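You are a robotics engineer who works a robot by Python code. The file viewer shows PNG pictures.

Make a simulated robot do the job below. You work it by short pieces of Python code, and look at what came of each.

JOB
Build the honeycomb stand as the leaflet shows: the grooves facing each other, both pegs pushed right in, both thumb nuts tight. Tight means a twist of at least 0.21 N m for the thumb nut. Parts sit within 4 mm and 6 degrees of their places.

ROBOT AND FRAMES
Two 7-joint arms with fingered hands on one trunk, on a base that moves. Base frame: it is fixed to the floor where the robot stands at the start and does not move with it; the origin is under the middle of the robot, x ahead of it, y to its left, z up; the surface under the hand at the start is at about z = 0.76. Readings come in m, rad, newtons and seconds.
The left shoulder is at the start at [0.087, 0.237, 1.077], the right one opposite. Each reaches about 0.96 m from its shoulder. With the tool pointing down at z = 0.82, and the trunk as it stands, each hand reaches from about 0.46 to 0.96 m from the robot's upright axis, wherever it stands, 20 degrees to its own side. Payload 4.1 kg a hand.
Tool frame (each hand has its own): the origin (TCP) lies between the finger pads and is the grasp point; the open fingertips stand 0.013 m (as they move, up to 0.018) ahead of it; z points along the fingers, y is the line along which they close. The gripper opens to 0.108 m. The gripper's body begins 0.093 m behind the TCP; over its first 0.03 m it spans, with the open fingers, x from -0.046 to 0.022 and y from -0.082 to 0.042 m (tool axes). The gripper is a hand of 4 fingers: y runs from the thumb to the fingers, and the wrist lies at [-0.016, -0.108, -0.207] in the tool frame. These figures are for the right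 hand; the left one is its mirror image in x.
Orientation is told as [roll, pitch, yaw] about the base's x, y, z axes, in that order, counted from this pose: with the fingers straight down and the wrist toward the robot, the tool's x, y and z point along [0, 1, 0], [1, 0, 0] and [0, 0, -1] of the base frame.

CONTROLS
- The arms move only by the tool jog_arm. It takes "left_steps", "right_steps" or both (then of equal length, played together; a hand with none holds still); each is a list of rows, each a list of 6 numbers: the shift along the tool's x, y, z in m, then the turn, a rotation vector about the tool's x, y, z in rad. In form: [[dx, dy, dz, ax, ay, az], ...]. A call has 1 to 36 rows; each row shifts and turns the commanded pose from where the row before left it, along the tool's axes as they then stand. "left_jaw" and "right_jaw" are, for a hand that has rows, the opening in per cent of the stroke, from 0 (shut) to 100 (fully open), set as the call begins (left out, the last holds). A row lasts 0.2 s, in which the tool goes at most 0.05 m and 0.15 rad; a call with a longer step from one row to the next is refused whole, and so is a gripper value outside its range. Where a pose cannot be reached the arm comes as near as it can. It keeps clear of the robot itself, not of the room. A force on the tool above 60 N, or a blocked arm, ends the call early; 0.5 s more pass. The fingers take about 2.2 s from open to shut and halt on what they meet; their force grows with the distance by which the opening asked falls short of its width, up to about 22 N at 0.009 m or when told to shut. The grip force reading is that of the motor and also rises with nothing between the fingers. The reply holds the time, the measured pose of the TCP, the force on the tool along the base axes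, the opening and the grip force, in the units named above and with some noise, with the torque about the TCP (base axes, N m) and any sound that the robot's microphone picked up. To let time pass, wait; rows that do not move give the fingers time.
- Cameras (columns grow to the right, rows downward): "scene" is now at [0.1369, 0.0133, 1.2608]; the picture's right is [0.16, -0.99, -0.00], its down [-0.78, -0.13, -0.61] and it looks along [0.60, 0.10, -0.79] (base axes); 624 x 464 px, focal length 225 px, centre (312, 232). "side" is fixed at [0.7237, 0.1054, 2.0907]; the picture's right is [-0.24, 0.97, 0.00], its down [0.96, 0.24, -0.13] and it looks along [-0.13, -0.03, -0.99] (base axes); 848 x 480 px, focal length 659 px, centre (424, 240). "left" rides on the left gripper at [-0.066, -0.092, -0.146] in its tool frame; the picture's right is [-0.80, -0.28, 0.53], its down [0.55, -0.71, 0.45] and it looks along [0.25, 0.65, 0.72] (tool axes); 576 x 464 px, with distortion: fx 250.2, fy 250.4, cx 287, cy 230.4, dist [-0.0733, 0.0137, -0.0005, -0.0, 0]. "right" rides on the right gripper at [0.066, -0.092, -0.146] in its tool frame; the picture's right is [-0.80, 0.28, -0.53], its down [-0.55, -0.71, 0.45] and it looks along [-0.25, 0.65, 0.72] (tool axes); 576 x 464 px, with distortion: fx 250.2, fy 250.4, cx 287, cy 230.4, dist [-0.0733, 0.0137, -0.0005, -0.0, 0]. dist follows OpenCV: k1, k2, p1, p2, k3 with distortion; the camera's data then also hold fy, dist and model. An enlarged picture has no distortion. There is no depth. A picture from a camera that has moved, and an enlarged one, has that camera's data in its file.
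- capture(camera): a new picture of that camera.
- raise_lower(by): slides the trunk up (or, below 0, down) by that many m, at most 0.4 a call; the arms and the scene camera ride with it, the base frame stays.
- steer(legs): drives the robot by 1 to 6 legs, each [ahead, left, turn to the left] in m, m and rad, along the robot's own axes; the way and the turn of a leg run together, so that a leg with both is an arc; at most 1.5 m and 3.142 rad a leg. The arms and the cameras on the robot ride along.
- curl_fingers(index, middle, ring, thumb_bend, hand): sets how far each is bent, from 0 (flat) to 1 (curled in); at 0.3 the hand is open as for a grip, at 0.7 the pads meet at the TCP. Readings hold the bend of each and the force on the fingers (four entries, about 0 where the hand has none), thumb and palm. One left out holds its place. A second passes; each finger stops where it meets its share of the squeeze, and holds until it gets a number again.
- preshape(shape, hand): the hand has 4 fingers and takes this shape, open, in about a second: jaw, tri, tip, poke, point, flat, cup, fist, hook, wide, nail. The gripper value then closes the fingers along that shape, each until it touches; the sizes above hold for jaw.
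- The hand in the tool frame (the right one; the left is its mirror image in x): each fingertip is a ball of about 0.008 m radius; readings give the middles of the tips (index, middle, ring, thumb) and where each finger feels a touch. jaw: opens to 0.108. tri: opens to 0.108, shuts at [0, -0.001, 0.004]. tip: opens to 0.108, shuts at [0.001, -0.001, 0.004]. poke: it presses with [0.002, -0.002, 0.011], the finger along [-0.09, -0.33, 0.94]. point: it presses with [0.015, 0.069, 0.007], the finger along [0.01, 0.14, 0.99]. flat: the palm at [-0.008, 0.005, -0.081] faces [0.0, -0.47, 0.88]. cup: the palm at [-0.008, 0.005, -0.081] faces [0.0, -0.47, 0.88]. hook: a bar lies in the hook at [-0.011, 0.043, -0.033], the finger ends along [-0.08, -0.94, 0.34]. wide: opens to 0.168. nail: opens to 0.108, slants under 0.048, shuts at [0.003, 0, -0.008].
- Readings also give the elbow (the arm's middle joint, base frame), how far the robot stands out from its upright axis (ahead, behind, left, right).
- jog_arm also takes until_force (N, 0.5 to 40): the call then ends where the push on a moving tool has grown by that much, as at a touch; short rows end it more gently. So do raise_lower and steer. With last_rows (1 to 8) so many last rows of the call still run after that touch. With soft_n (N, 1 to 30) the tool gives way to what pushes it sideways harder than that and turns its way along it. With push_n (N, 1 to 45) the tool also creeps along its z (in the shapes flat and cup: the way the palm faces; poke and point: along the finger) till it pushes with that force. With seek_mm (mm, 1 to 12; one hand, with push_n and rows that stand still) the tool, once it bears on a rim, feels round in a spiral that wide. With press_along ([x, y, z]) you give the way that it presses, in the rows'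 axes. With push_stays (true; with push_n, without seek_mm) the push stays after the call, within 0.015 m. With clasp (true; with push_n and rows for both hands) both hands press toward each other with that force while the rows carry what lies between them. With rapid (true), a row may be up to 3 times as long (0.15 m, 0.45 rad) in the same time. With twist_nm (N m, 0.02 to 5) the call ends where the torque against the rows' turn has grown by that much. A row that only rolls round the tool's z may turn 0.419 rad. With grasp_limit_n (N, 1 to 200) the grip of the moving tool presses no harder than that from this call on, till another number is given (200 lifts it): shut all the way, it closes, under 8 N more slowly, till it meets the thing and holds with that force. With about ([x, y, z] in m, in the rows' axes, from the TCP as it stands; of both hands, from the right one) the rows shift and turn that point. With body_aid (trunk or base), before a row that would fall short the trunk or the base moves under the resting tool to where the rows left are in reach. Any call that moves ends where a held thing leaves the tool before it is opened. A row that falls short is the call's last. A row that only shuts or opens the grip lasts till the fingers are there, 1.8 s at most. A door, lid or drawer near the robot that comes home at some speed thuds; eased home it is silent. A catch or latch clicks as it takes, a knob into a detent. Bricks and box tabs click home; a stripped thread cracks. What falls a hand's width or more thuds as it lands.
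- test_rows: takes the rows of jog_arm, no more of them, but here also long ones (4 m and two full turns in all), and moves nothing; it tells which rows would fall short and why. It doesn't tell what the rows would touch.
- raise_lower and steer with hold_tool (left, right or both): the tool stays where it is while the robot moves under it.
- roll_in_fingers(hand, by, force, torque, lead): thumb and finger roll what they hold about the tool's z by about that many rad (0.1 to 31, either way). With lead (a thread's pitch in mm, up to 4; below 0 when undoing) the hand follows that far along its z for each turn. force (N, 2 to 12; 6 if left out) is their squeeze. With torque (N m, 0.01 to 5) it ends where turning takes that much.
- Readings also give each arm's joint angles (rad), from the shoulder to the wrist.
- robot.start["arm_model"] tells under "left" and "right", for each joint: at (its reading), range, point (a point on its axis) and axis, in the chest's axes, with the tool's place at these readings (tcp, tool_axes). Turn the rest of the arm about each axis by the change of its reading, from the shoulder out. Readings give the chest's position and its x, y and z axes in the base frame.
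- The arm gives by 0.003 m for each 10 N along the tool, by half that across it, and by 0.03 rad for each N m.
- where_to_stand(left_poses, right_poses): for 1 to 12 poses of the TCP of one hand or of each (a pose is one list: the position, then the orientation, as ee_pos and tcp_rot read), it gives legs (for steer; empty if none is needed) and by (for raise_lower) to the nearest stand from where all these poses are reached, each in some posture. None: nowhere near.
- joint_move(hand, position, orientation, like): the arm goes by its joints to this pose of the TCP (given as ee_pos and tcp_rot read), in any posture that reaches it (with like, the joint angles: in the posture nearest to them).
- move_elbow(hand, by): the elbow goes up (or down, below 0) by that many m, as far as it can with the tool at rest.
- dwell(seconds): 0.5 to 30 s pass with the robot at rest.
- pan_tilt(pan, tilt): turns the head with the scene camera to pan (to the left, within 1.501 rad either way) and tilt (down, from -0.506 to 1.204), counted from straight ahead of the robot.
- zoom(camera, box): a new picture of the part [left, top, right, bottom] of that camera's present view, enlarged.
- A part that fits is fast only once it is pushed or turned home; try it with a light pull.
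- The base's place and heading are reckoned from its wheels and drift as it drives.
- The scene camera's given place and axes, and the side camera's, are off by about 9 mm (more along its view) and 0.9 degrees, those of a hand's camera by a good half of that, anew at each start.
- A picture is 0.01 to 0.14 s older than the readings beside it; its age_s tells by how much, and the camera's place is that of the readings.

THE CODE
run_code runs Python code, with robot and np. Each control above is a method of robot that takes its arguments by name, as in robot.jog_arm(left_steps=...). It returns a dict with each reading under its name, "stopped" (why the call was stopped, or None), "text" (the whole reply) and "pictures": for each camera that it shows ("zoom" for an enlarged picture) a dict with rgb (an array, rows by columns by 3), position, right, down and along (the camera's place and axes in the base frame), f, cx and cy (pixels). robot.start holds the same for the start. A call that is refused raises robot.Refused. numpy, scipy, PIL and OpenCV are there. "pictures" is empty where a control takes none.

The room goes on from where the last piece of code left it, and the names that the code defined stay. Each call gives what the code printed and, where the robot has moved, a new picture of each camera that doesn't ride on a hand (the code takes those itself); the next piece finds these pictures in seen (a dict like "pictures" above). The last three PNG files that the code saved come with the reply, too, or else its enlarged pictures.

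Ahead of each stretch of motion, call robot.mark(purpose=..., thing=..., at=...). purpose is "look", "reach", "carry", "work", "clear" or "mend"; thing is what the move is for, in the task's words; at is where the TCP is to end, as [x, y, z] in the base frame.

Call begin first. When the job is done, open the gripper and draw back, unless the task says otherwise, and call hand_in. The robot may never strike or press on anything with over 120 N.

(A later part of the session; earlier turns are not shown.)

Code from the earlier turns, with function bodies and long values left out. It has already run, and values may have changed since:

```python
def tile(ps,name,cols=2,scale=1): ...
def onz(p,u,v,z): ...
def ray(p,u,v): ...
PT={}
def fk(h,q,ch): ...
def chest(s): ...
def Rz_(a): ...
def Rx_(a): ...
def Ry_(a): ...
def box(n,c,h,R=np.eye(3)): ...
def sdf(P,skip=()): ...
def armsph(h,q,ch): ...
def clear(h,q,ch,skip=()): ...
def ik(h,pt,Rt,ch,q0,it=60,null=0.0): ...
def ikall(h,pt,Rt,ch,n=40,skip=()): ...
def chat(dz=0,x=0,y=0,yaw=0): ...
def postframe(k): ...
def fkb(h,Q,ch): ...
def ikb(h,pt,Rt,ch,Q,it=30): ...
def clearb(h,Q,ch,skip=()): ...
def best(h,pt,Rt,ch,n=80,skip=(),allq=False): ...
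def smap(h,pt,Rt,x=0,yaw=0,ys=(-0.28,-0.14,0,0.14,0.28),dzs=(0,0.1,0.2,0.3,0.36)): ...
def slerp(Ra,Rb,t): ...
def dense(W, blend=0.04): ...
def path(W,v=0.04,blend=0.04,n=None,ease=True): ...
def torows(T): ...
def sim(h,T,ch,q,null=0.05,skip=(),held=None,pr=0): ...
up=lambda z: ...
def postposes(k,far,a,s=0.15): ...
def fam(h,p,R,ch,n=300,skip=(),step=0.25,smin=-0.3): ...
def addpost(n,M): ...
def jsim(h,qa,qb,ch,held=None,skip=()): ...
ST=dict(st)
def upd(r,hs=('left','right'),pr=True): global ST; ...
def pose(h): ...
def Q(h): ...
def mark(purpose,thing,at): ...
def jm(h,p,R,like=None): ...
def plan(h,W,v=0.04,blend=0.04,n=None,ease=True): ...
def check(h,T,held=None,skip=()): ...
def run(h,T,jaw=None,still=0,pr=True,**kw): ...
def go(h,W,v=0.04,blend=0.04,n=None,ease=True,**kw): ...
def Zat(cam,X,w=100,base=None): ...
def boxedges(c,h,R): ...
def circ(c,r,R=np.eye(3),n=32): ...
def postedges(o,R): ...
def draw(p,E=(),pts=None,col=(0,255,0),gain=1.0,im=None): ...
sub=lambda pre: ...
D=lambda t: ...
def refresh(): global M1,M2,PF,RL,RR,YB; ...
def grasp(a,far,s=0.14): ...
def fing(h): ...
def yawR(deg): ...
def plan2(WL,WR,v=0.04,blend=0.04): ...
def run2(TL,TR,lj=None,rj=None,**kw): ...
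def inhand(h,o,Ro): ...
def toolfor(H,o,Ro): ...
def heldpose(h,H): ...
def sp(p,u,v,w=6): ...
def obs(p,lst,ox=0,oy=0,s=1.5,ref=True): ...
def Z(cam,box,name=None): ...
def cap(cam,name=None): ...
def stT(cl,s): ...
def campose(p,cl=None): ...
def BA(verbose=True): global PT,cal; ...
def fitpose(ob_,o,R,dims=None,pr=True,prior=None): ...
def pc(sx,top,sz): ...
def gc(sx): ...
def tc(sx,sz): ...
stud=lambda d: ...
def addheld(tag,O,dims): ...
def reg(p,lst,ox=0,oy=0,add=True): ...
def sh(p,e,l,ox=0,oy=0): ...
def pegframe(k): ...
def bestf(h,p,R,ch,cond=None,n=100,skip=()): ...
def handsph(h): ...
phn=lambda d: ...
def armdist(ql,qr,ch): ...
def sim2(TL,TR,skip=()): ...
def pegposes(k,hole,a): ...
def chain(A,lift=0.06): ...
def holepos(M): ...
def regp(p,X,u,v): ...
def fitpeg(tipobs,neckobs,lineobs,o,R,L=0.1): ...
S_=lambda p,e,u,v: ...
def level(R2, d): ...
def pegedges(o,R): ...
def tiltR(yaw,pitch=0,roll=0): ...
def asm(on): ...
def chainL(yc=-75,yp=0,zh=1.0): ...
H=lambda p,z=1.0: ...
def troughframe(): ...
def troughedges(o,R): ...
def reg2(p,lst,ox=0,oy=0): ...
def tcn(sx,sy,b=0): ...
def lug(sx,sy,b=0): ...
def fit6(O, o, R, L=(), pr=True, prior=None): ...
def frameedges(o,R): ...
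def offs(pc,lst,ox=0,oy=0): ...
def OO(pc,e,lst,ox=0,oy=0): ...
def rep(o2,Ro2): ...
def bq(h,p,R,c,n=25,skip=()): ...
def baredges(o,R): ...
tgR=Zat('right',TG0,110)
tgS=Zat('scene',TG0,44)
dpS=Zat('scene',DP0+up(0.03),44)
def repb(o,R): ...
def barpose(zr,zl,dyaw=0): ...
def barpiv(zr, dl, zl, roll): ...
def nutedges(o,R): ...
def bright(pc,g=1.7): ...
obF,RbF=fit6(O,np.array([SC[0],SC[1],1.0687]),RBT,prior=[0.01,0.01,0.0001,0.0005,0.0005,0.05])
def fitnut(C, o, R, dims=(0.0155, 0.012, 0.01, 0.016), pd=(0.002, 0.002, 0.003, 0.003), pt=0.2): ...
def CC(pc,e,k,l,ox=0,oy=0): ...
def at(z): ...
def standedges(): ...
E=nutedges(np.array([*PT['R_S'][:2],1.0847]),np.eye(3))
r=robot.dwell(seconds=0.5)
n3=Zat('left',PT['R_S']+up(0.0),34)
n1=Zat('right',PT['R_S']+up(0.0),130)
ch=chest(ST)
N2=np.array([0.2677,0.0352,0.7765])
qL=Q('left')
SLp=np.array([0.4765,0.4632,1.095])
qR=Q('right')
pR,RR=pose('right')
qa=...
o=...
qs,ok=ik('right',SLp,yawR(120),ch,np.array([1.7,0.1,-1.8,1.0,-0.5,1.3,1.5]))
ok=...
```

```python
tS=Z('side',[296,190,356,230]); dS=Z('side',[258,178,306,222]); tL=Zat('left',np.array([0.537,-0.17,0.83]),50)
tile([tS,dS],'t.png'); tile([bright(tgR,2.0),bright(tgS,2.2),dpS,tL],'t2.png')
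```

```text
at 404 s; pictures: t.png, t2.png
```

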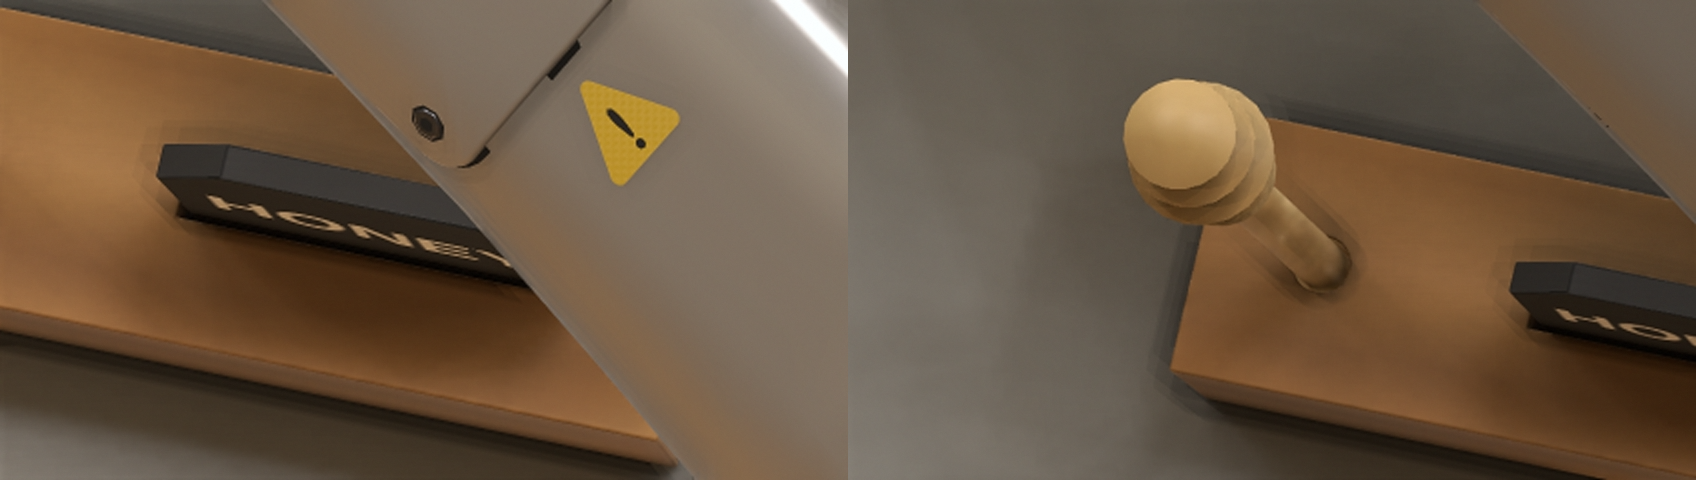

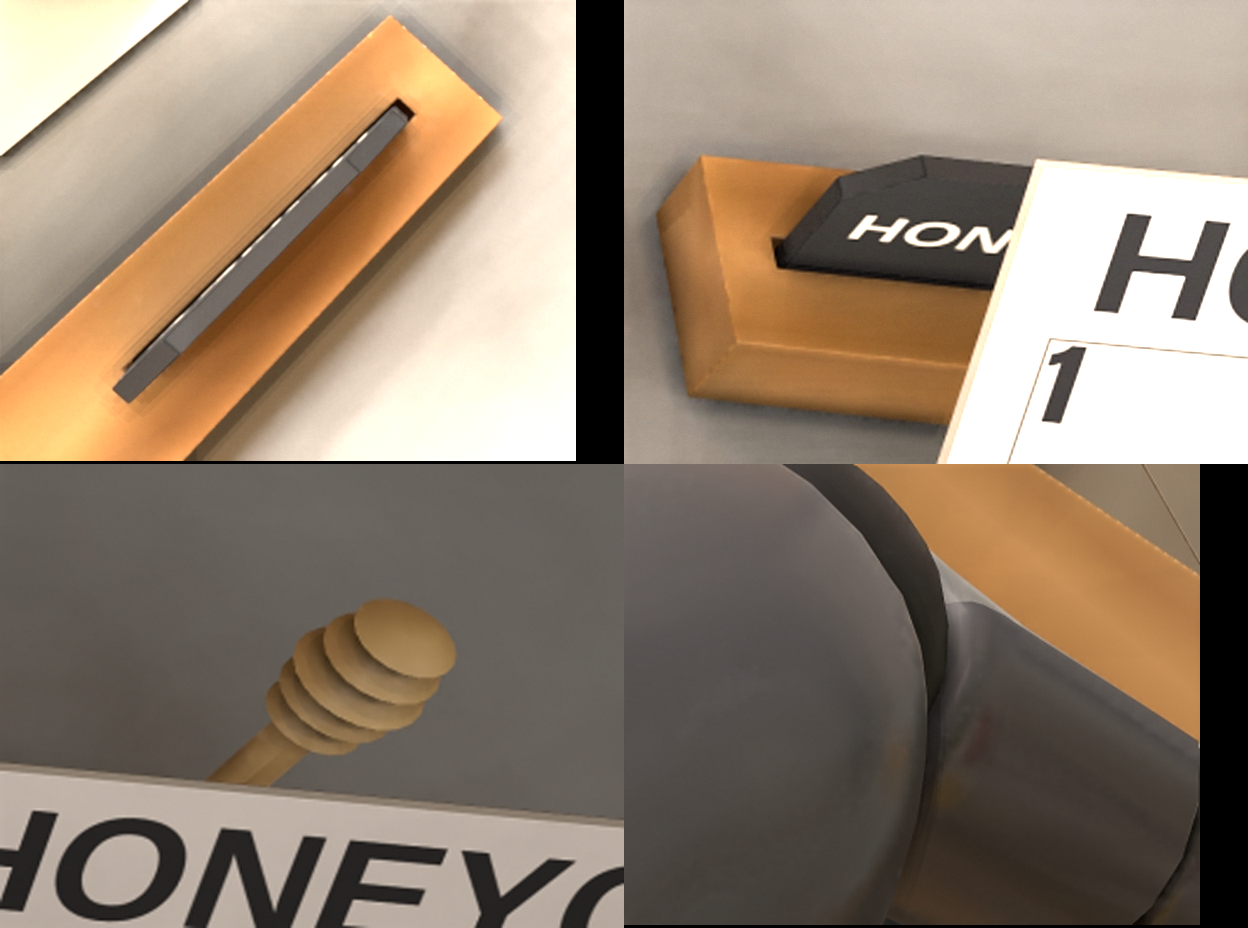

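```python
def tr(l):
    A=np.zeros((3,3)); b=np.zeros(3); rs=[]
    for pc,u,v in l:
        rr=ray(pc,u,v); o_,d_=(rr if isinstance(rr,tuple) else (np.array(pc['position']),rr)); d_=d_/np.linalg.norm(d_); M=np.eye(3)-np.outer(d_,d_); A+=M; b+=M@o_; rs.append((o_,M))
    X=np.linalg.solve(A,b); return X,[round(float(np.linalg.norm(M@(X-o_))*1000),1) for o_,M in rs]
TP={}
for n,l in dict(LsN=[(tgR,397,107),(tgS,218,194)],LsF=[(tgR,409,118),(tgS,213,179)],LtN=[(tgR,346,157),(tgS,301,177)],LtF=[(tgR,359,170),(tgS,297,155)],
  hNL=[(tgR,390,16),(tgS,113,343)],hFL=[(tgR,502,118),(tgS,78,155)],slN=[(tgR,398,98),(tgS,154,267)],slF=[(tgR,415,115),(tgS,148,237)],
  RsN=[(tgR,113,388),(tS,163,144)],RsF=[(tgR,128,403),(tS,157,176)],RtN=[(tgR,166,339),(tS,226,146)],RtF=[(tgR,180,352),(tS,219,179)],dtop=[(dS,332,134),(dpS,405,174)]).items():
    X,e=tr(l); TP[n]=X; print(n,X.round(4),e)
for z in (0.790,0.792,0.794): print(z,onz(dS,475,264,z),onz(dS,323,369,z),onz(tS,177,215,z))
for z in (0.814,0.818): print(z,onz(tS,163,144,z),onz(tS,157,176,z))
```

```text
LsN [ 0.5306 -0.1022  0.825 ] [0.4, 0.4]
LsF [ 0.5354 -0.1022  0.8237] [0.6, 0.6]
LtN [ 0.5309 -0.1159  0.8359] [0.3, 0.3]
LtF [ 0.5361 -0.1157  0.8366] [0.2, 0.2]
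hNL [ 0.5083 -0.0893  0.7902] [0.3, 0.3]
hFL [ 0.5575 -0.0875  0.7912] [0.2, 0.2]
slN [ 0.5295 -0.1012  0.7909] [0.3, 0.3]
slF [ 0.5372 -0.1011  0.7911] [0.1, 0.1]
RsN [ 0.5331 -0.1709  0.8325] [0.1, 0.1]
RsF [ 0.5383 -0.171   0.8314] [0.1, 0.1]
RtN [ 0.533  -0.158   0.8463] [0.2, 0.2]
RtF [ 0.5379 -0.1586  0.8419] [0.2, 0.2]
dtop [ 0.536  -0.2147  0.9076] [0.2, 0.2]
0.79 [ 0.5355 -0.2146  0.79  ] [ 0.5609 -0.2368  0.79  ] [ 0.5381 -0.175   0.79  ]
0.792 [ 0.5358 -0.2141  0.792 ] [ 0.5612 -0.2362  0.792 ] [ 0.5384 -0.1746  0.792 ]
0.794 [ 0.5361 -0.2136  0.794 ] [ 0.5614 -0.2357  0.794 ] [ 0.5386 -0.1742  0.794 ]
0.814 [ 0.5304 -0.1751  0.814 ] [ 0.5358 -0.1747  0.814 ]
0.818 [ 0.531  -0.1742  0.818 ] [ 0.5364 -0.1738  0.818 ]
at 404 s; pictures: none, as the robot has not moved
```

```python
def lean(yaw,th): return yawR(yaw)@Ry_(-np.radians(th))
DPK=np.array([0.5358,-0.2145,0.892]); DPL=np.array([0.4351,0.2171,0.915])
TGK=np.array([0.534,-0.1374,0.822]); TGL=np.array([0.4242,0.3868,0.843])
def test(x,y,dz=0.21,th=25,yw=0):
    c=chat(dz,x,y,yw); print('== stand',x,y,dz,th)
    q,ok=ik('right',np.array([0.56,-0.05,1.15]),lean(150,10),c,np.array([1.5,0.9,-1.5,1.5,-0.8,1.3,1.5])); print(ok,q.round(2))
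    Rk=lean(182,th); Rp=lean(92,th); Rt=lean(272,th)
    segs=[('to dip',[(np.array([0.56,-0.05,1.15]),lean(150,10)),(DPK+np.array([0.01,-0.03,0.14]),Rk),(DPK,Rk)],('dipper',)),
     ('dip carry',[(DPK,Rk),(DPK+up(0.08),Rk),(np.array([0.53,-0.08,1.18]),lean(165,th)),(np.array([0.40,0.12,1.20]),lean(115,th)),(DPL+np.array([-0.015,0,0.08]),Rp),(DPL,Rp)],('dipper',)),
     ('to tag',[(DPL,Rp),(DPL+np.array([-0.04,0,0.08]),Rp),(np.array([0.42,0.10,1.14]),lean(130,th)),(np.array([0.54,-0.03,1.08]),lean(215,th)),(TGK+np.array([0.03,0,0.09]),Rt),(TGK,Rt)],('dipper','tag')),
     ('tag carry',[(TGK,Rt),(TGK+up(0.08),Rt),(np.array([0.54,-0.03,1.10]),lean(215,th)),(np.array([0.41,0.15,1.16]),lean(130,th)),(TGL+np.array([-0.03,-0.02,0.09]),Rp),(TGL,Rp)],('dipper','tag'))]
    for n,W,sk in segs:
        q,o=sim('right',path(W),c,q,null=0,skip=sk); print(n,q.round(2),o['n'],o['bad'],o['clear'],o['margin'])
for st in [(-0.11,0.199),(-0.10,0.15),(-0.08,0.199)]: test(*st)
```

```text
== stand -0.11 0.199 0.21 25
True [ 1.52  0.86 -1.51  0.76 -0.78  1.89  0.73]
to dip [ 1.04  0.79 -1.04  0.43 -1.5   1.98 -0.37] 13 [6, 7, 8, 9, 10, 11, 12] (0.019, 'leafsup', 21, 12) 0.03
dip carry [ 1.58  0.69 -2.18  1.94 -0.19 -0.36  1.25] 26 [0, 1, 2, 3] (0.012, 'comb', 20, 25) 0.03
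to tag [ 1.44  0.42 -2.55  0.63 -1.01  1.38 -1.4 ] 34 [] (0.012, 'comb', 20, 0) 0.02
tag carry [ 1.42  0.25 -2.02  1.62  0.16 -0.49  0.98] 36 [] (0.017, 'comb', 20, 35) 0.02
== stand -0.1 0.15 0.21 25
True [ 1.53  0.84 -1.49  0.87 -0.76  1.81  0.84]
to dip [ 1.21  0.64 -2.21  0.21 -0.44  1.92 -0.51] 13 [] (0.039, 'leafsup', 21, 12) 0.03
dip carry [ 1.72  0.5  -2.29  1.87 -0.35 -0.39  1.62] 26 [] (0.012, 'comb', 20, 25) 0.08
to tag [ 1.46  0.38 -2.46  0.69 -1.08  1.43 -1.3 ] 34 [] (0.012, 'comb', 20, 0) 0.04
tag carry [ 1.52  0.11 -2.1   1.51  0.15 -0.46  1.17] 36 [] (0.016, 'comb', 20, 35) 0.04
== stand -0.08 0.199 0.21 25
True [ 1.49  0.96 -1.48  0.97 -0.78  1.82  0.81]
to dip [ 1.21  0.74 -2.22  0.3  -0.47  1.89 -0.57] 13 [] (0.039, 'leafsup', 21, 12) 0.02
dip carry [ 1.7   0.62 -2.33  1.98 -0.44 -0.43  1.6 ] 26 [] (0.012, 'comb', 20, 25) 0.11
to tag [ 1.42  0.54 -2.27  0.83 -1.31  1.43 -1.25] 34 [] (0.012, 'comb', 20, 0) 0.06
tag carry [ 1.6   0.17 -2.22  1.64 -0.1  -0.49  1.48] 36 [] (0.017, 'comb', 20, 35) 0.04
at 404 s; pictures: none, as the robot has not moved
```

```python
def test(x,y,dz=0.21,th=25,yw=0,dy=140,q0=None):
    c=chat(dz,x,y,yw); print('== stand',x,y,dz,th)
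    q,ok=ik('right',np.array([0.54,-0.05,1.15]),lean(130,10),c,np.array([1.5,0.9,-1.5,1.5,-0.8,1.3,1.5]) if q0 is None else q0); print(ok,q.round(2))
    Rk=lean(dy,th); Rp=lean(92,th); Rt=lean(272,th)
    segs=[('to dip',[(np.array([0.54,-0.05,1.15]),lean(130,10)),(DPK+np.array([0.01,-0.02,0.14]),Rk),(DPK,Rk)],('dipper',)),
     ('dip carry',[(DPK,Rk),(DPK+up(0.08),Rk),(np.array([0.53,-0.08,1.18]),lean(130,th)),(np.array([0.40,0.12,1.20]),lean(110,th)),(DPL+np.array([-0.015,0,0.08]),Rp),(DPL,Rp)],('dipper',)),
     ('to tag',[(DPL,Rp),(DPL+np.array([-0.04,0,0.08]),Rp),(np.array([0.42,0.10,1.14]),lean(130,th)),(np.array([0.54,-0.03,1.08]),lean(215,th)),(TGK+np.array([0.03,0,0.09]),Rt),(TGK,Rt)],('dipper','tag')),
     ('tag carry',[(TGK,Rt),(TGK+up(0.08),Rt),(np.array([0.54,-0.03,1.10]),lean(215,th)),(np.array([0.41,0.15,1.16]),lean(130,th)),(TGL+np.array([-0.03,-0.02,0.09]),Rp),(TGL,Rp)],('dipper','tag'))]
    for n,W,sk in segs:
        q,o=sim('right',path(W),c,q,null=0,skip=sk); print(n,q.round(2),o['n'],o['bad'],o['clear'],o['margin'])
for st in [(-0.013,0.199),(-0.06,0.199),(-0.10,0.199)]: test(*st)
test(-0.10,0.199,0.13)
test(-0.10,0.12,0.15)
print('--- left to nut 2, present stand')
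for yw,seed in [(-95,[0.77,0.28,-1.68,1.99,0.46,-0.92,0.38]),(-110,[0.67,0.25,-1.51,1.97,0.75,-1.03,-0.14]),(-125,[0.77,0.22,-1.5,1.92,1.,-1.03,-0.43])]:
    qn,ok=ik('left',N2,yawR(yw),ch,np.array(seed))
    qh,o=sim('left',path([(N2,yawR(yw)),(N2+np.array([0.005,0.01,0.07]),yawR(yw))]),ch,qn,null=0); print(yw,qh.round(2),o)
    print('   ',jsim('left',Q('left'),qh,ch))
```

```text
== stand -0.013 0.199 0.21 25
True [ 1.41  1.28 -1.42  1.53 -0.73  1.43  1.25]
to dip [ 0.89  1.25 -1.44  1.13 -0.68  1.36  0.27] 12 [] (0.029, 'leafsup', 21, 11) 0.49
dip carry [ 0.83  0.7  -1.08  2.1  -2.34  0.98  2.88] 25 [] (0.012, 'comb', 20, 24) 0.04
to tag [ 1.3   0.74 -1.88  1.17 -1.68  1.59 -1.01] 34 [] (0.012, 'comb', 20, 0) 0.02
tag carry [ 1.96 -0.15 -2.54  1.74 -0.37 -0.66  2.3 ] 36 [] (-0.013, 'comb', 14, 35) 0.03
== stand -0.06 0.199 0.21 25
True [ 1.44  1.17 -1.43  1.32 -0.72  1.51  1.19]
to dip [ 0.94  1.12 -1.44  0.9  -0.69  1.47  0.25] 12 [] (0.029, 'leafsup', 21, 11) 0.4
dip carry [ 1.    0.74 -1.23  1.96 -2.24  0.8   2.88] 25 [] (0.012, 'comb', 20, 24) 0.04
to tag [ 1.39  0.61 -2.13  0.94 -1.46  1.48 -1.16] 34 [] (0.012, 'comb', 20, 0) 0.03
tag carry [ 1.71  0.09 -2.35  1.66 -0.24 -0.52  1.79] 36 [] (0.017, 'comb', 20, 35) 0.04
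== stand -0.1 0.199 0.21 25
True [ 1.46  1.07 -1.45  1.13 -0.72  1.58  1.12]
to dip [ 1.    0.98 -1.45  0.63 -0.68  1.59  0.19] 12 [] (0.027, 'leaf', 10, 11) 0.3
dip carry [ 1.18  0.75 -1.41  1.83 -2.13  0.62  2.89] 25 [] (0.012, 'comb', 20, 24) 0.08
to tag [ 1.44  0.46 -2.44  0.7  -1.13  1.39 -1.34] 34 [] (0.012, 'comb', 20, 0) 0.03
tag carry [ 1.49  0.23 -2.1   1.63  0.06 -0.48  1.17] 36 [] (0.017, 'comb', 20, 35) 0.03
== stand -0.1 0.199 0.13 25
True [ 1.57  1.07 -1.44  1.06 -0.68  1.7   1.18]
to dip [ 1.08  1.1  -1.43  0.79 -0.69  1.62  0.31] 12 [] (0.018, 'leaf', 10, 11) 0.21
dip carry [ 1.35  0.82 -1.42  1.91 -1.99  0.66  2.93] 25 [] (0.012, 'comb', 20, 24) 0.06
to tag [ 1.63  0.54 -2.5   0.91 -1.08  1.4  -1.32] 34 [21, 22, 23] (0.012, 'comb', 20, 0) 0.02
tag carry [ 1.58  0.32 -1.98  1.81  0.29 -0.56  0.97] 36 [10, 11, 12] (0.017, 'comb', 20, 35) 0.03
== stand -0.1 0.12 0.15 25
True [ 1.58  0.97 -1.44  1.14 -0.69  1.56  1.29]
to dip [ 1.07  1.07 -1.41  0.98 -0.71  1.45  0.45] 12 [] (0.023, 'leaf', 10, 11) 0.39
dip carry [ 2.11  0.28 -2.5   1.8  -0.87 -0.37  2.57] 25 [] (0.012, 'comb', 20, 24) 0.04
to tag [ 1.62  0.38 -2.55  0.84 -0.96  1.43 -1.27] 34 [22, 23] (0.012, 'comb', 20, 0) 0.02
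tag carry [ 1.57  0.12 -1.95  1.59  0.41 -0.53  0.92] 36 [10, 11, 12] (0.017, 'comb', 20, 35) 0.02
--- left to nut 2, present stand
-95 [ 0.87  0.32 -1.62  2.17  0.54 -1.04  0.44] {'n': 5, 'bad': [], 'clear': (0.02, 'postL', 5, 4), 'margin': 0.34, 'held': (9,)}
    {'clear': (-0.077, 'comb', 12, np.float64(0.62)), 'dev': np.float64(0.252), 'lo': array([0.27, 0.04, 0.85]), 'hi': array([0.62, 0.67, 1.16]), 'held': 9}
-110 [ 0.75  0.28 -1.43  2.13  0.81 -1.15 -0.05] {'n': 5, 'bad': [], 'clear': (0.038, 'leaf', 21, 0), 'margin': 0.38, 'held': (9,)}
    {'clear': (-0.079, 'comb', 13, np.float64(0.75)), 'dev': np.float64(0.288), 'lo': array([0.27, 0.04, 0.85]), 'hi': array([0.65, 0.67, 1.16]), 'held': 9}
-125 [ 0.85  0.27 -1.42  2.08  1.06 -1.12 -0.33] {'n': 5, 'bad': [], 'clear': (0.019, 'comb', 5, 4), 'margin': 0.44, 'held': (9,)}
    {'clear': (-0.073, 'comb', 15, np.float64(0.79)), 'dev': np.float64(0.319), 'lo': array([0.27, 0.04, 0.85]), 'hi': array([0.67, 0.67, 1.16]), 'held': 9}
at 404 s; pictures: none, as the robot has not moved
```

```python
def test2(x,y,dz=0.21,th=30,yw=0,dy=110,dpy=262,pr=0):
    c=chat(dz,x,y,yw); print('== stand',x,y,dz,th)
    p0=np.array([0.54,-0.05,1.15]); R0_=lean(115,-10)
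    q,ok=ik('right',p0,R0_,c,np.array([1.5,0.9,-1.5,1.5,-0.8,1.3,1.5])); print(ok,q.round(2))
    Rk=lean(dy,-th); Rp=lean(dpy,-th); Rt=lean(92,-th); Rq=lean(272,-th)
    segs=[('to dip',[(p0,R0_),(DPK+np.array([0.04,0,0.12]),Rk),(DPK,Rk)],('dipper',)),
     ('dip carry',[(DPK,Rk),(DPK+up(0.08),Rk),(np.array([0.53,-0.08,1.18]),lean(140,-th)),(np.array([0.40,0.10,1.20]),lean(215,-th)),(DPL+np.array([-0.03,0,0.10]),Rp),(DPL,Rp)],('dipper',)),
     ('to tag',[(DPL,Rp),(DPL+np.array([-0.05,0,0.08]),Rp),(np.array([0.42,0.08,1.14]),lean(200,-th)),(np.array([0.54,-0.08,1.06]),lean(120,-th)),(TGK+np.array([0.03,0,0.09]),Rt),(TGK,Rt)],('dipper','tag')),
     ('tag carry',[(TGK,Rt),(TGK+up(0.08),Rt),(np.array([0.54,-0.06,1.10]),lean(130,-th)),(np.array([0.39,0.15,1.15]),lean(215,-th)),(TGL+np.array([-0.05,-0.02,0.11]),Rq),(TGL,Rq)],('dipper','tag'))]
    for n,W,sk in segs:
        q,o=sim('right',path(W),c,q,null=0,skip=sk,pr=pr); print(n,q.round(2),o['n'],o['bad'],o['clear'],o['margin'])
for st in [(-0.013,0.199),(-0.06,0.199),(-0.10,0.199),(-0.10,0.25)]: test2(*st)
```

```text
== stand -0.013 0.199 0.21 30
True [ 1.5   1.17 -1.55  1.39 -0.69  1.54  1.61]
to dip [ 1.12  0.87 -1.77  0.59 -0.72  1.78  1.16] 12 [] (0.079, 'wall', 13, 7) 0.08
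dip carry [ 1.72  0.01 -1.94  1.58 -1.63  1.67  0.64] 32 [] (0.001, 'comb', 16, 31) 0.03
to tag [ 1.08  0.84 -1.93  0.74 -0.4   1.44  1.38] 32 [] (0.001, 'comb', 16, 0) 0.13
tag carry [ 1.42 -0.38 -1.73  0.95 -2.06  1.86  0.25] 34 [] (0.025, 'postL', 16, 33) 0.02
== stand -0.06 0.199 0.21 30
True [ 1.52  1.06 -1.57  1.16 -0.68  1.62  1.53]
to dip [ 1.19  0.67 -2.51  0.23 -0.06  1.94  0.96] 12 [6, 7, 8, 9, 10, 11] (0.082, 'leafsup', 21, 11) 0.05
dip carry [ 1.91 -0.06 -2.17  1.47 -1.41  1.4   0.5 ] 32 [0, 1, 2] (0.001, 'comb', 16, 31) 0.04
to tag [ 1.08  0.57 -2.54  0.22  0.23  1.71  1.24] 32 [30, 31] (0.001, 'comb', 16, 0) 0.03
tag carry [ 1.48 -0.38 -1.8   0.83 -1.96  1.75  0.15] 34 [0] (0.02, 'leaf', 8, 0) 0.02
== stand -0.1 0.199 0.21 30
True [ 1.53  0.95 -1.6   0.93 -0.66  1.71  1.45]
to dip [ 1.    0.69 -0.68  0.36 -1.73  1.99  1.18] 12 [5, 6, 7, 8, 9, 10, 11] (0.04, 'leaf', 8, 11) 0.02
dip carry [ 1.97 -0.1  -2.3   1.37 -1.29  1.28  0.36] 32 [0, 1, 2, 3, 4, 5, 6, 7, 8, 9, 10, 11] (0.001, 'comb', 16, 31) 0.02
to tag [ 1.15  0.62 -2.55  0.28  0.22  1.98  1.19] 32 [24, 25, 26, 27, 28, 29, 30, 31] (0.001, 'comb', 16, 0) 0.02
tag carry [ 1.45 -0.38 -1.75  0.7  -2.06  1.73  0.02] 34 [0, 1, 2, 3, 4, 8, 9] (0.025, 'postL', 16, 33) 0.02
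== stand -0.1 0.25 0.21 30
True [ 1.51  0.99 -1.6   0.86 -0.68  1.78  1.36]
to dip [ 1.27  0.77 -2.5   0.36 -0.13  1.97  0.9 ] 12 [4, 5, 6, 7, 8, 9, 10, 11] (0.049, 'leaf', 21, 11) 0.04
dip carry [ 1.93  0.02 -2.29  1.51 -1.41  1.28  0.44] 32 [0, 1, 2, 3, 4, 5, 6, 7, 8, 9, 10, 11, 12] (0.001, 'comb', 16, 31) 0.04
to tag [ 1.2   0.74 -2.52  0.43  0.15  1.97  1.12] 32 [23, 24, 25, 26, 27, 28, 29, 30, 31] (0.001, 'comb', 16, 0) 0.04
tag carry [ 1.79 -0.38 -2.3   0.94 -1.36  1.36  0.18] 34 [0, 1, 2, 3, 4, 5, 6, 7, 8, 9, 10] (0.025, 'postL', 16, 33) 0.02
at 404 s; pictures: none, as the robot has not moved
```

```python
th=27
for st in [(0.21,-0.09,0.17),(0.21,-0.09,0.11),(0.15,-0.10,0.15)]:
    c=chat(*st,0); print('=====',st)
    for nm,h,p_,R_,sk in [('tag pick','right',TGK,lean(272,th),('tag','dipper')),('tag place','right',TGL,lean(92,th),()),('dip place','right',DPL,lean(92,th),()),('nut2','left',N2,yawR(-70),())]:
        print(nm); fam(h,p_,R_,c,n=120,skip=sk,smin=0.1,step=0.35)
```

```text
===== (0.21, -0.09, 0.17)
tag pick
   0.47 [ 1.39  0.52 -2.08  1.16  1.7  -1.54  2.27] elb [ 0.37 -0.14  1.24] 0.057 ('leaf', 10)
   0.39 [ 1.34  0.49 -2.02  0.69 -1.5   1.59 -1.29] elb [ 0.37 -0.14  1.21] 0.075 ('leafsup', 21)
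   0.22 [ 0.89 -0.18  0.69  0.7  -1.21 -1.77  1.3 ] elb [0.28 0.03 1.05] 0.027 ('leaf', 8)
   0.19 [ 1.49 -0.21  2.21  1.07  0.7   1.16 -2.02] elb [0.35 0.08 1.2 ] 0.06 ('nutR', 7)
   0.14 [ 1.11  0.53 -1.26  0.73 -2.2   1.87 -1.35] elb [ 0.34 -0.17  1.15] 0.045 ('leaf', 7)
   0.11 [ 1.1  -0.29  1.46  0.7  -1.86 -1.51  1.29] elb [0.3  0.07 1.09] 0.02 ('postR', 8)
tag place
   0.19 [ 1.66  0.06 -1.96  1.47 -2.61  0.46 -2.27] elb [0.37 0.06 1.29] 0.019 ('comb', 21)
   0.19 [ 1.44  0.17 -2.04  1.61  0.13 -0.56  1.05] elb [ 0.37 -0.01  1.22] 0.019 ('comb', 21)
   0.19 [ 0.72  0.1  -1.25  1.65  0.34 -1.   -0.17] elb [ 0.25 -0.05  0.99] 0.019 ('comb', 21)
dip place
   0.15 [ 1.03  0.66 -1.22  1.86 -2.24  0.8   2.85] elb [ 0.32 -0.22  1.15] 0.015 ('comb', 21)
   0.15 [ 1.56  0.62 -1.81  1.89 -2.51  0.48 -2.67] elb [ 0.37 -0.15  1.32] 0.015 ('comb', 21)
   0.15 [ 1.66  0.58 -2.25  1.96 -0.28 -0.47  1.44] elb [ 0.38 -0.14  1.34] 0.015 ('comb', 21)
   0.15 [ 0.81  0.6  -1.25  2.12  0.53 -0.99 -0.09] elb [ 0.27 -0.22  1.07] 0.015 ('comb', 21)
   0.15 [ 0.29 -0.01 -0.58  2.07  0.4  -1.54 -0.9 ] elb [ 0.12 -0.04  0.92] 0.015 ('comb', 21)
   0.15 [ 0.33  0.05 -0.3   1.88 -2.56  1.49  1.96] elb [ 0.14 -0.07  0.93] 0.015 ('comb', 21)
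nut2
   0.41 [ 1.08  0.33 -1.96  1.93  0.13 -0.81  1.27] elb [0.33 0.45 1.1 ] 0.041 ('leaf', 21)
   0.41 [ 0.46  0.27 -1.35  1.95  0.27 -1.12  0.38] elb [0.17 0.47 0.94] 0.041 ('leaf', 21)
   0.3 [ 1.02  0.34 -1.57  1.78 -2.56  0.82 -2.45] elb [0.33 0.45 1.09] 0.041 ('leaf', 21)
   0.2 [ 1.5   0.13 -2.36  1.85 -0.18 -0.67  2.09] elb [0.37 0.33 1.23] 0.041 ('leaf', 21)
   0.16 [ 0.24  0.14 -0.81  1.79 -2.68  1.22  2.85] elb [0.1  0.43 0.91] 0.041 ('leaf', 21)
===== (0.21, -0.09, 0.11)
tag pick
   0.35 [ 1.39  0.37 -2.17  0.65 -1.32  1.58 -1.26] elb [ 0.38 -0.15  1.22] 0.075 ('leafsup', 21)
   0.17 [ 1.19  0.43 -1.45  0.66 -2.01  1.83 -1.27] elb [ 0.36 -0.18  1.17] 0.059 ('leaf', 7)
   0.13 [ 0.94 -0.27  0.78  0.64 -1.3  -1.78  1.39] elb [ 0.28 -0.    1.06] 0.013 ('leaf', 8)
   0.12 [ 1.5  -0.28  2.21  1.02  0.7   1.24 -1.94] elb [0.33 0.04 1.2 ] 0.075 ('leafsup', 21)
   0.11 [ 1.43 -0.3   2.44  0.75 -2.67 -1.3   1.55] elb [0.32 0.05 1.17] 0.027 ('topbar', 8)
tag place
   0.19 [ 0.81 -0.03 -1.29  1.47  0.35 -0.95 -0.1 ] elb [ 0.26 -0.05  1.01] 0.019 ('comb', 21)
   0.19 [ 1.52  0.01 -2.08  1.44  0.2  -0.5   1.14] elb [ 0.36 -0.    1.23] 0.019 ('comb', 21)
   0.19 [ 1.76 -0.13 -2.04  1.26 -2.48  0.35 -2.22] elb [0.33 0.07 1.3 ] 0.019 ('comb', 21)
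dip place
   0.15 [ 0.79  0.41 -1.19  2.02  0.5  -1.09 -0.13] elb [ 0.28 -0.22  1.04] 0.015 ('comb', 21)
   0.15 [ 1.62  0.46 -1.82  1.79 -2.49  0.51 -2.58] elb [ 0.38 -0.15  1.32] 0.015 ('comb', 21)
   0.15 [ 0.75  0.36 -0.85  1.77 -2.38  1.11  2.56] elb [ 0.27 -0.21  1.03] 0.015 ('comb', 21)
   0.15 [ 1.82  0.34 -2.36  1.83 -0.4  -0.47  1.83] elb [ 0.38 -0.09  1.38] 0.015 ('comb', 21)
   0.15 [ 1.3   0.55 -1.78  1.99  0.31 -0.7   0.59] elb [ 0.37 -0.22  1.21] 0.015 ('comb', 21)
nut2
   0.41 [ 1.03  0.49 -1.97  2.02  0.07 -0.79  1.22] elb [0.32 0.45 1.11] 0.041 ('leaf', 21)
   0.41 [ 0.31  0.37 -1.22  2.06  0.3  -1.15  0.19] elb [0.11 0.45 0.93] 0.041 ('leaf', 21)
   0.29 [ 0.97  0.49 -1.56  1.9  -2.57  0.8  -2.5 ] elb [0.31 0.45 1.09] 0.041 ('leaf', 21)
   0.18 [ 0.22  0.29 -0.78  1.89 -2.58  1.2   2.82] elb [0.09 0.43 0.92] 0.041 ('leaf', 21)
   0.17 [ 1.45  0.28 -2.4   1.94 -0.29 -0.69  2.06] elb [0.38 0.34 1.22] 0.041 ('leaf', 21)
===== (0.15, -0.1, 0.15)
tag pick
   0.42 [ 1.52  0.53 -2.09  1.24  1.78 -1.58  2.28] elb [ 0.37 -0.15  1.22] 0.055 ('leaf', 10)
   0.38 [ 1.47  0.51 -2.12  0.78 -1.38  1.62 -1.28] elb [ 0.37 -0.15  1.2 ] 0.075 ('leafsup', 21)
   0.21 [ 1.64 -0.19  2.34  1.12  0.57  1.18 -2.01] elb [0.34 0.07 1.2 ] 0.064 ('nutR', 7)
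   0.16 [ 0.98 -0.24  0.79  0.78 -1.34 -1.83  1.21] elb [0.28 0.03 1.01] 0.034 ('leaf', 7)
tag place
   0.19 [ 1.77  0.09 -1.91  1.45 -2.36  0.42 -2.45] elb [0.35 0.04 1.27] 0.019 ('comb', 21)
   0.19 [ 1.15  0.2  -1.54  1.7   0.47 -0.87  0.3 ] elb [ 0.34 -0.06  1.07] 0.019 ('comb', 21)
   0.19 [ 1.66  0.15 -2.09  1.64  0.18 -0.5   1.22] elb [0.37 0.   1.24] 0.019 ('comb', 21)
   0.19 [ 0.52 -0.19 -0.87  1.64  0.25 -1.28 -0.6 ] elb [0.16 0.03 0.9 ] 0.019 ('comb', 21)
   0.13 [ 2.   -0.06 -2.12  1.51 -2.73  0.36 -1.75] elb [0.31 0.11 1.33] 0.019 ('comb', 21)
dip place
   0.15 [ 0.93  0.58 -1.2   2.15  0.63 -1.08 -0.04] elb [ 0.3  -0.22  1.04] 0.015 ('comb', 21)
   0.15 [ 1.74  0.62 -2.17  2.03 -0.03 -0.45  1.25] elb [ 0.36 -0.16  1.32] 0.015 ('comb', 21)
   0.15 [ 1.85  0.55 -1.95  1.91 -2.51  0.39 -2.4 ] elb [ 0.36 -0.12  1.35] 0.015 ('comb', 21)
   0.15 [ 0.4  -0.16 -0.16  1.92 -2.69  1.7   1.88] elb [ 0.14 -0.01  0.88] 0.015 ('comb', 21)
   0.15 [ 1.96  0.47 -2.4   1.92 -0.56 -0.39  2.  ] elb [ 0.35 -0.09  1.38] 0.015 ('comb', 21)
   0.15 [ 0.4  -0.13 -0.52  2.08  0.37 -1.7  -0.88] elb [ 0.14 -0.01  0.88] 0.015 ('comb', 21)
   0.12 [ 1.15  0.65 -1.19  1.86 -2.15  0.86  2.88] elb [ 0.33 -0.22  1.13] 0.015 ('comb', 21)
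nut2
   0.41 [ 1.39  0.37 -2.12  2.06  0.08 -0.75  1.6 ] elb [0.37 0.41 1.16] 0.041 ('leaf', 21)
   0.41 [ 0.29  0.18 -1.09  2.1   0.31 -1.39  0.11] elb [0.1  0.42 0.86] 0.041 ('leaf', 21)
   0.4 [ 0.87  0.44 -1.62  2.12  0.33 -1.04  0.83] elb [0.28 0.48 1.  ] 0.041 ('leaf', 21)
   0.36 [ 0.94  0.43 -1.36  1.92 -2.45  0.98 -2.64] elb [0.3  0.47 1.02] 0.041 ('leaf', 21)
   0.17 [ 0.26  0.13 -0.71  1.93 -2.64  1.41  2.83] elb [0.09 0.41 0.85] 0.041 ('leaf', 21)
at 404 s; pictures: none, as the robot has not moved
```

```python
mark('clear','thumb nut',[0.56,0.03,1.16])
r=run('right',None,jaw=42,still=1)
print(r['right_finger forces'])
p,R=pose('right')
r=go('right',[(p+up(0.04),R),(np.array([0.585,0.035,1.16]),yawR(112))],blend=0.02)
z1=Zat('side',PT['R_S'],50); z2=Zat('scene',PT['R_S'],44); z3=Zat('left',PT['R_S']+up(-0.004),28); z4=Zat('right',PT['R_S'],80)
E=nutedges(np.array([*PT['R_S'][:2],1.0847]),np.eye(3))+baredges(obF,RbF)
tile([draw(bright(x,1.3),E) for x in (z2,z4)]+[bright(z3,1.4),z1],'t.png',cols=2)
```

```text
t 405.1 stopped: None
  right [0.4874, 0.1412, 1.0888] [0.002, 0.001, 2.071] F [0.9, 0.2, 0.3] T [-0.01, 0.0, -0.06] w 0.0464 0.1 q [ 1.41  0.94 -1.38  1.71 -0.93  1.13  1.94] elb [0.4007, -0.2465, 1.3096]
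  | right joints allow a turn about the tool's z of: [0.873, -5.236]
[0.0, 0.0, 0.0, 0.0, 0.0, 0.0]
t 407.0 stopped: None
  right [0.5837, 0.0348, 1.1592] [0.004, -0.005, 1.955] F [-0.2, -0.6, 0.5] T [-0.02, -0.04, 0.01] w 0.046 0.0 q [ 1.45  1.05 -1.33  1.39 -0.81  1.39  1.75] elb [0.3796, -0.2721, 1.3396]
  | right joints allow a turn about the tool's z of: [1.047, -5.061]
at 407 s; pictures: scene, side, t.png
```

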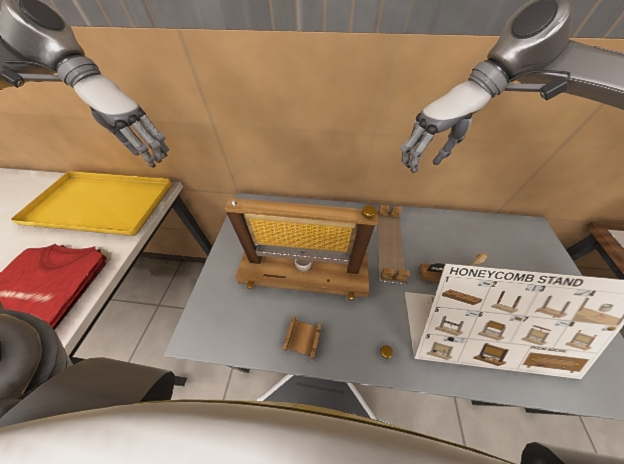

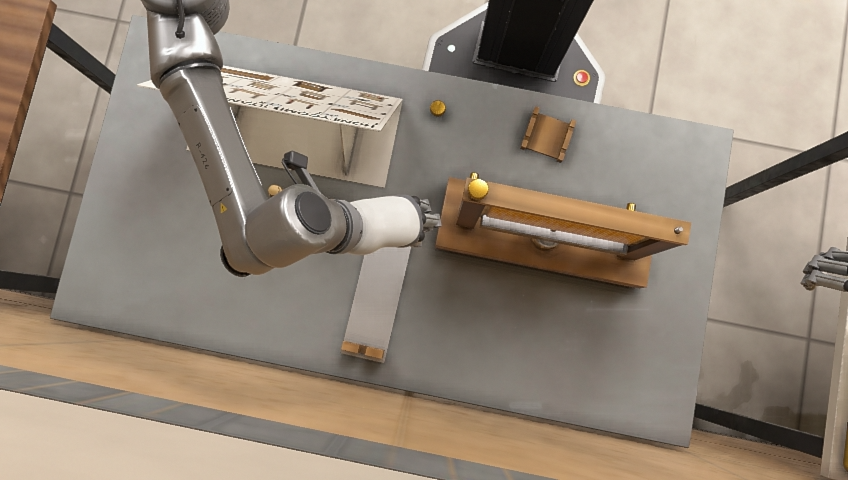

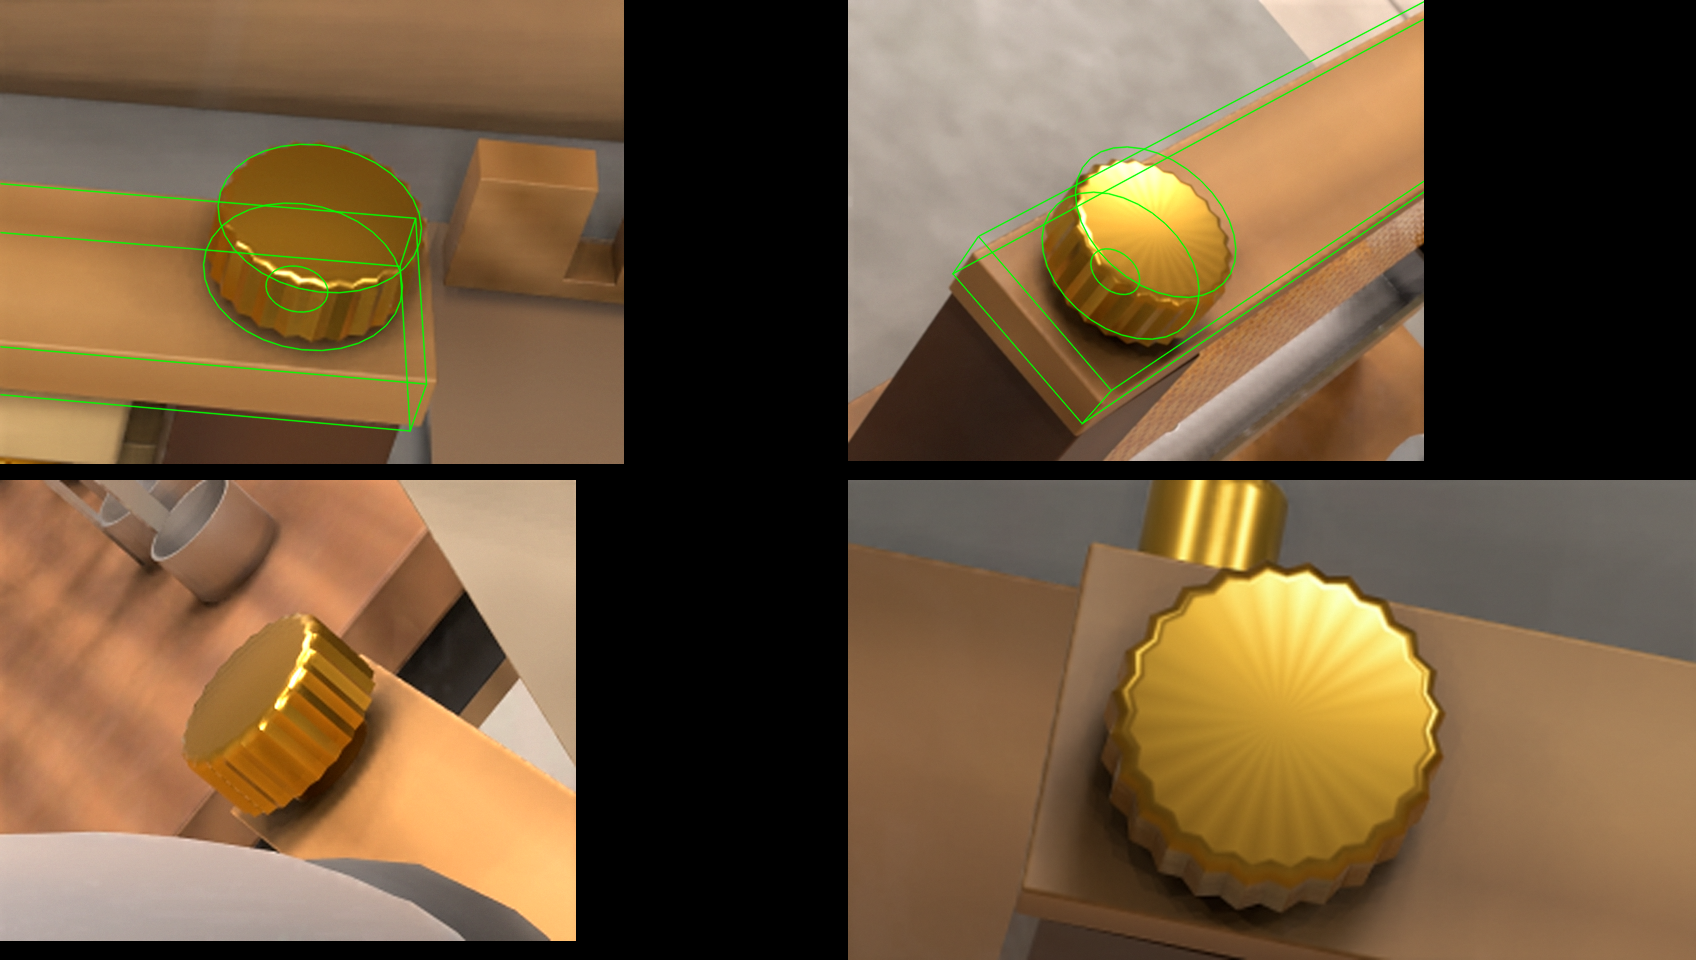

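```python
def marks(cam,names,w):
    return Zat(cam,np.mean([PT[n] for n in names],0),w)
pre=[Zat('scene',PT['dh'],60),Zat('scene',PT['sNL'],60),Zat('scene',PT['L_S'],44),Zat('scene',PT['nut2'],44)]
mark('reach','thumb nut',N2)
r=robot.steer(legs=[[-0.08,-0.025,0]]); upd(r); print(r['robot x, y, heading'],r['chest position'])
post=[Zat('scene',PT['dh'],60),Zat('scene',PT['sNL'],60),Zat('scene',PT['L_S'],44),Zat('scene',PT['nut2'],44)]
E=standedges()+list(circ(np.array([*PT['nut2'][:2],0.779]),0.0158))
tile([draw(x,E) for x in pre[:3]]+[draw(x,E) for x in post[:3]],'t.png',cols=3); tile([draw(pre[3],E),draw(post[3],E)],'t2.png')
```

```text
t 408.6 stopped: None
  left [0.4387, 0.6446, 1.1595] [0.006, -0.002, -1.92] F [0.9, 0.2, 0.2] T [0.02, 0.0, 0.0] w 0.0533 0.0 q [ 1.21  1.52 -1.27  1.23 -0.76  1.73  1.22] elb [0.1517, 0.7526, 1.3514]
  right [0.5023, 0.0082, 1.1588] [0.002, -0.003, 1.954] F [-0.1, -0.6, 0.6] T [0.0, 0.0, 0.01] w 0.046 0.0 q [ 1.45  1.05 -1.33  1.39 -0.81  1.39  1.75] elb [0.2987, -0.2993, 1.3365]
[-0.0872, 0.1704, -0.002] [-0.0874, 0.1732, 1.2782]
at 409 s; pictures: scene, side, t.png, t2.png
```

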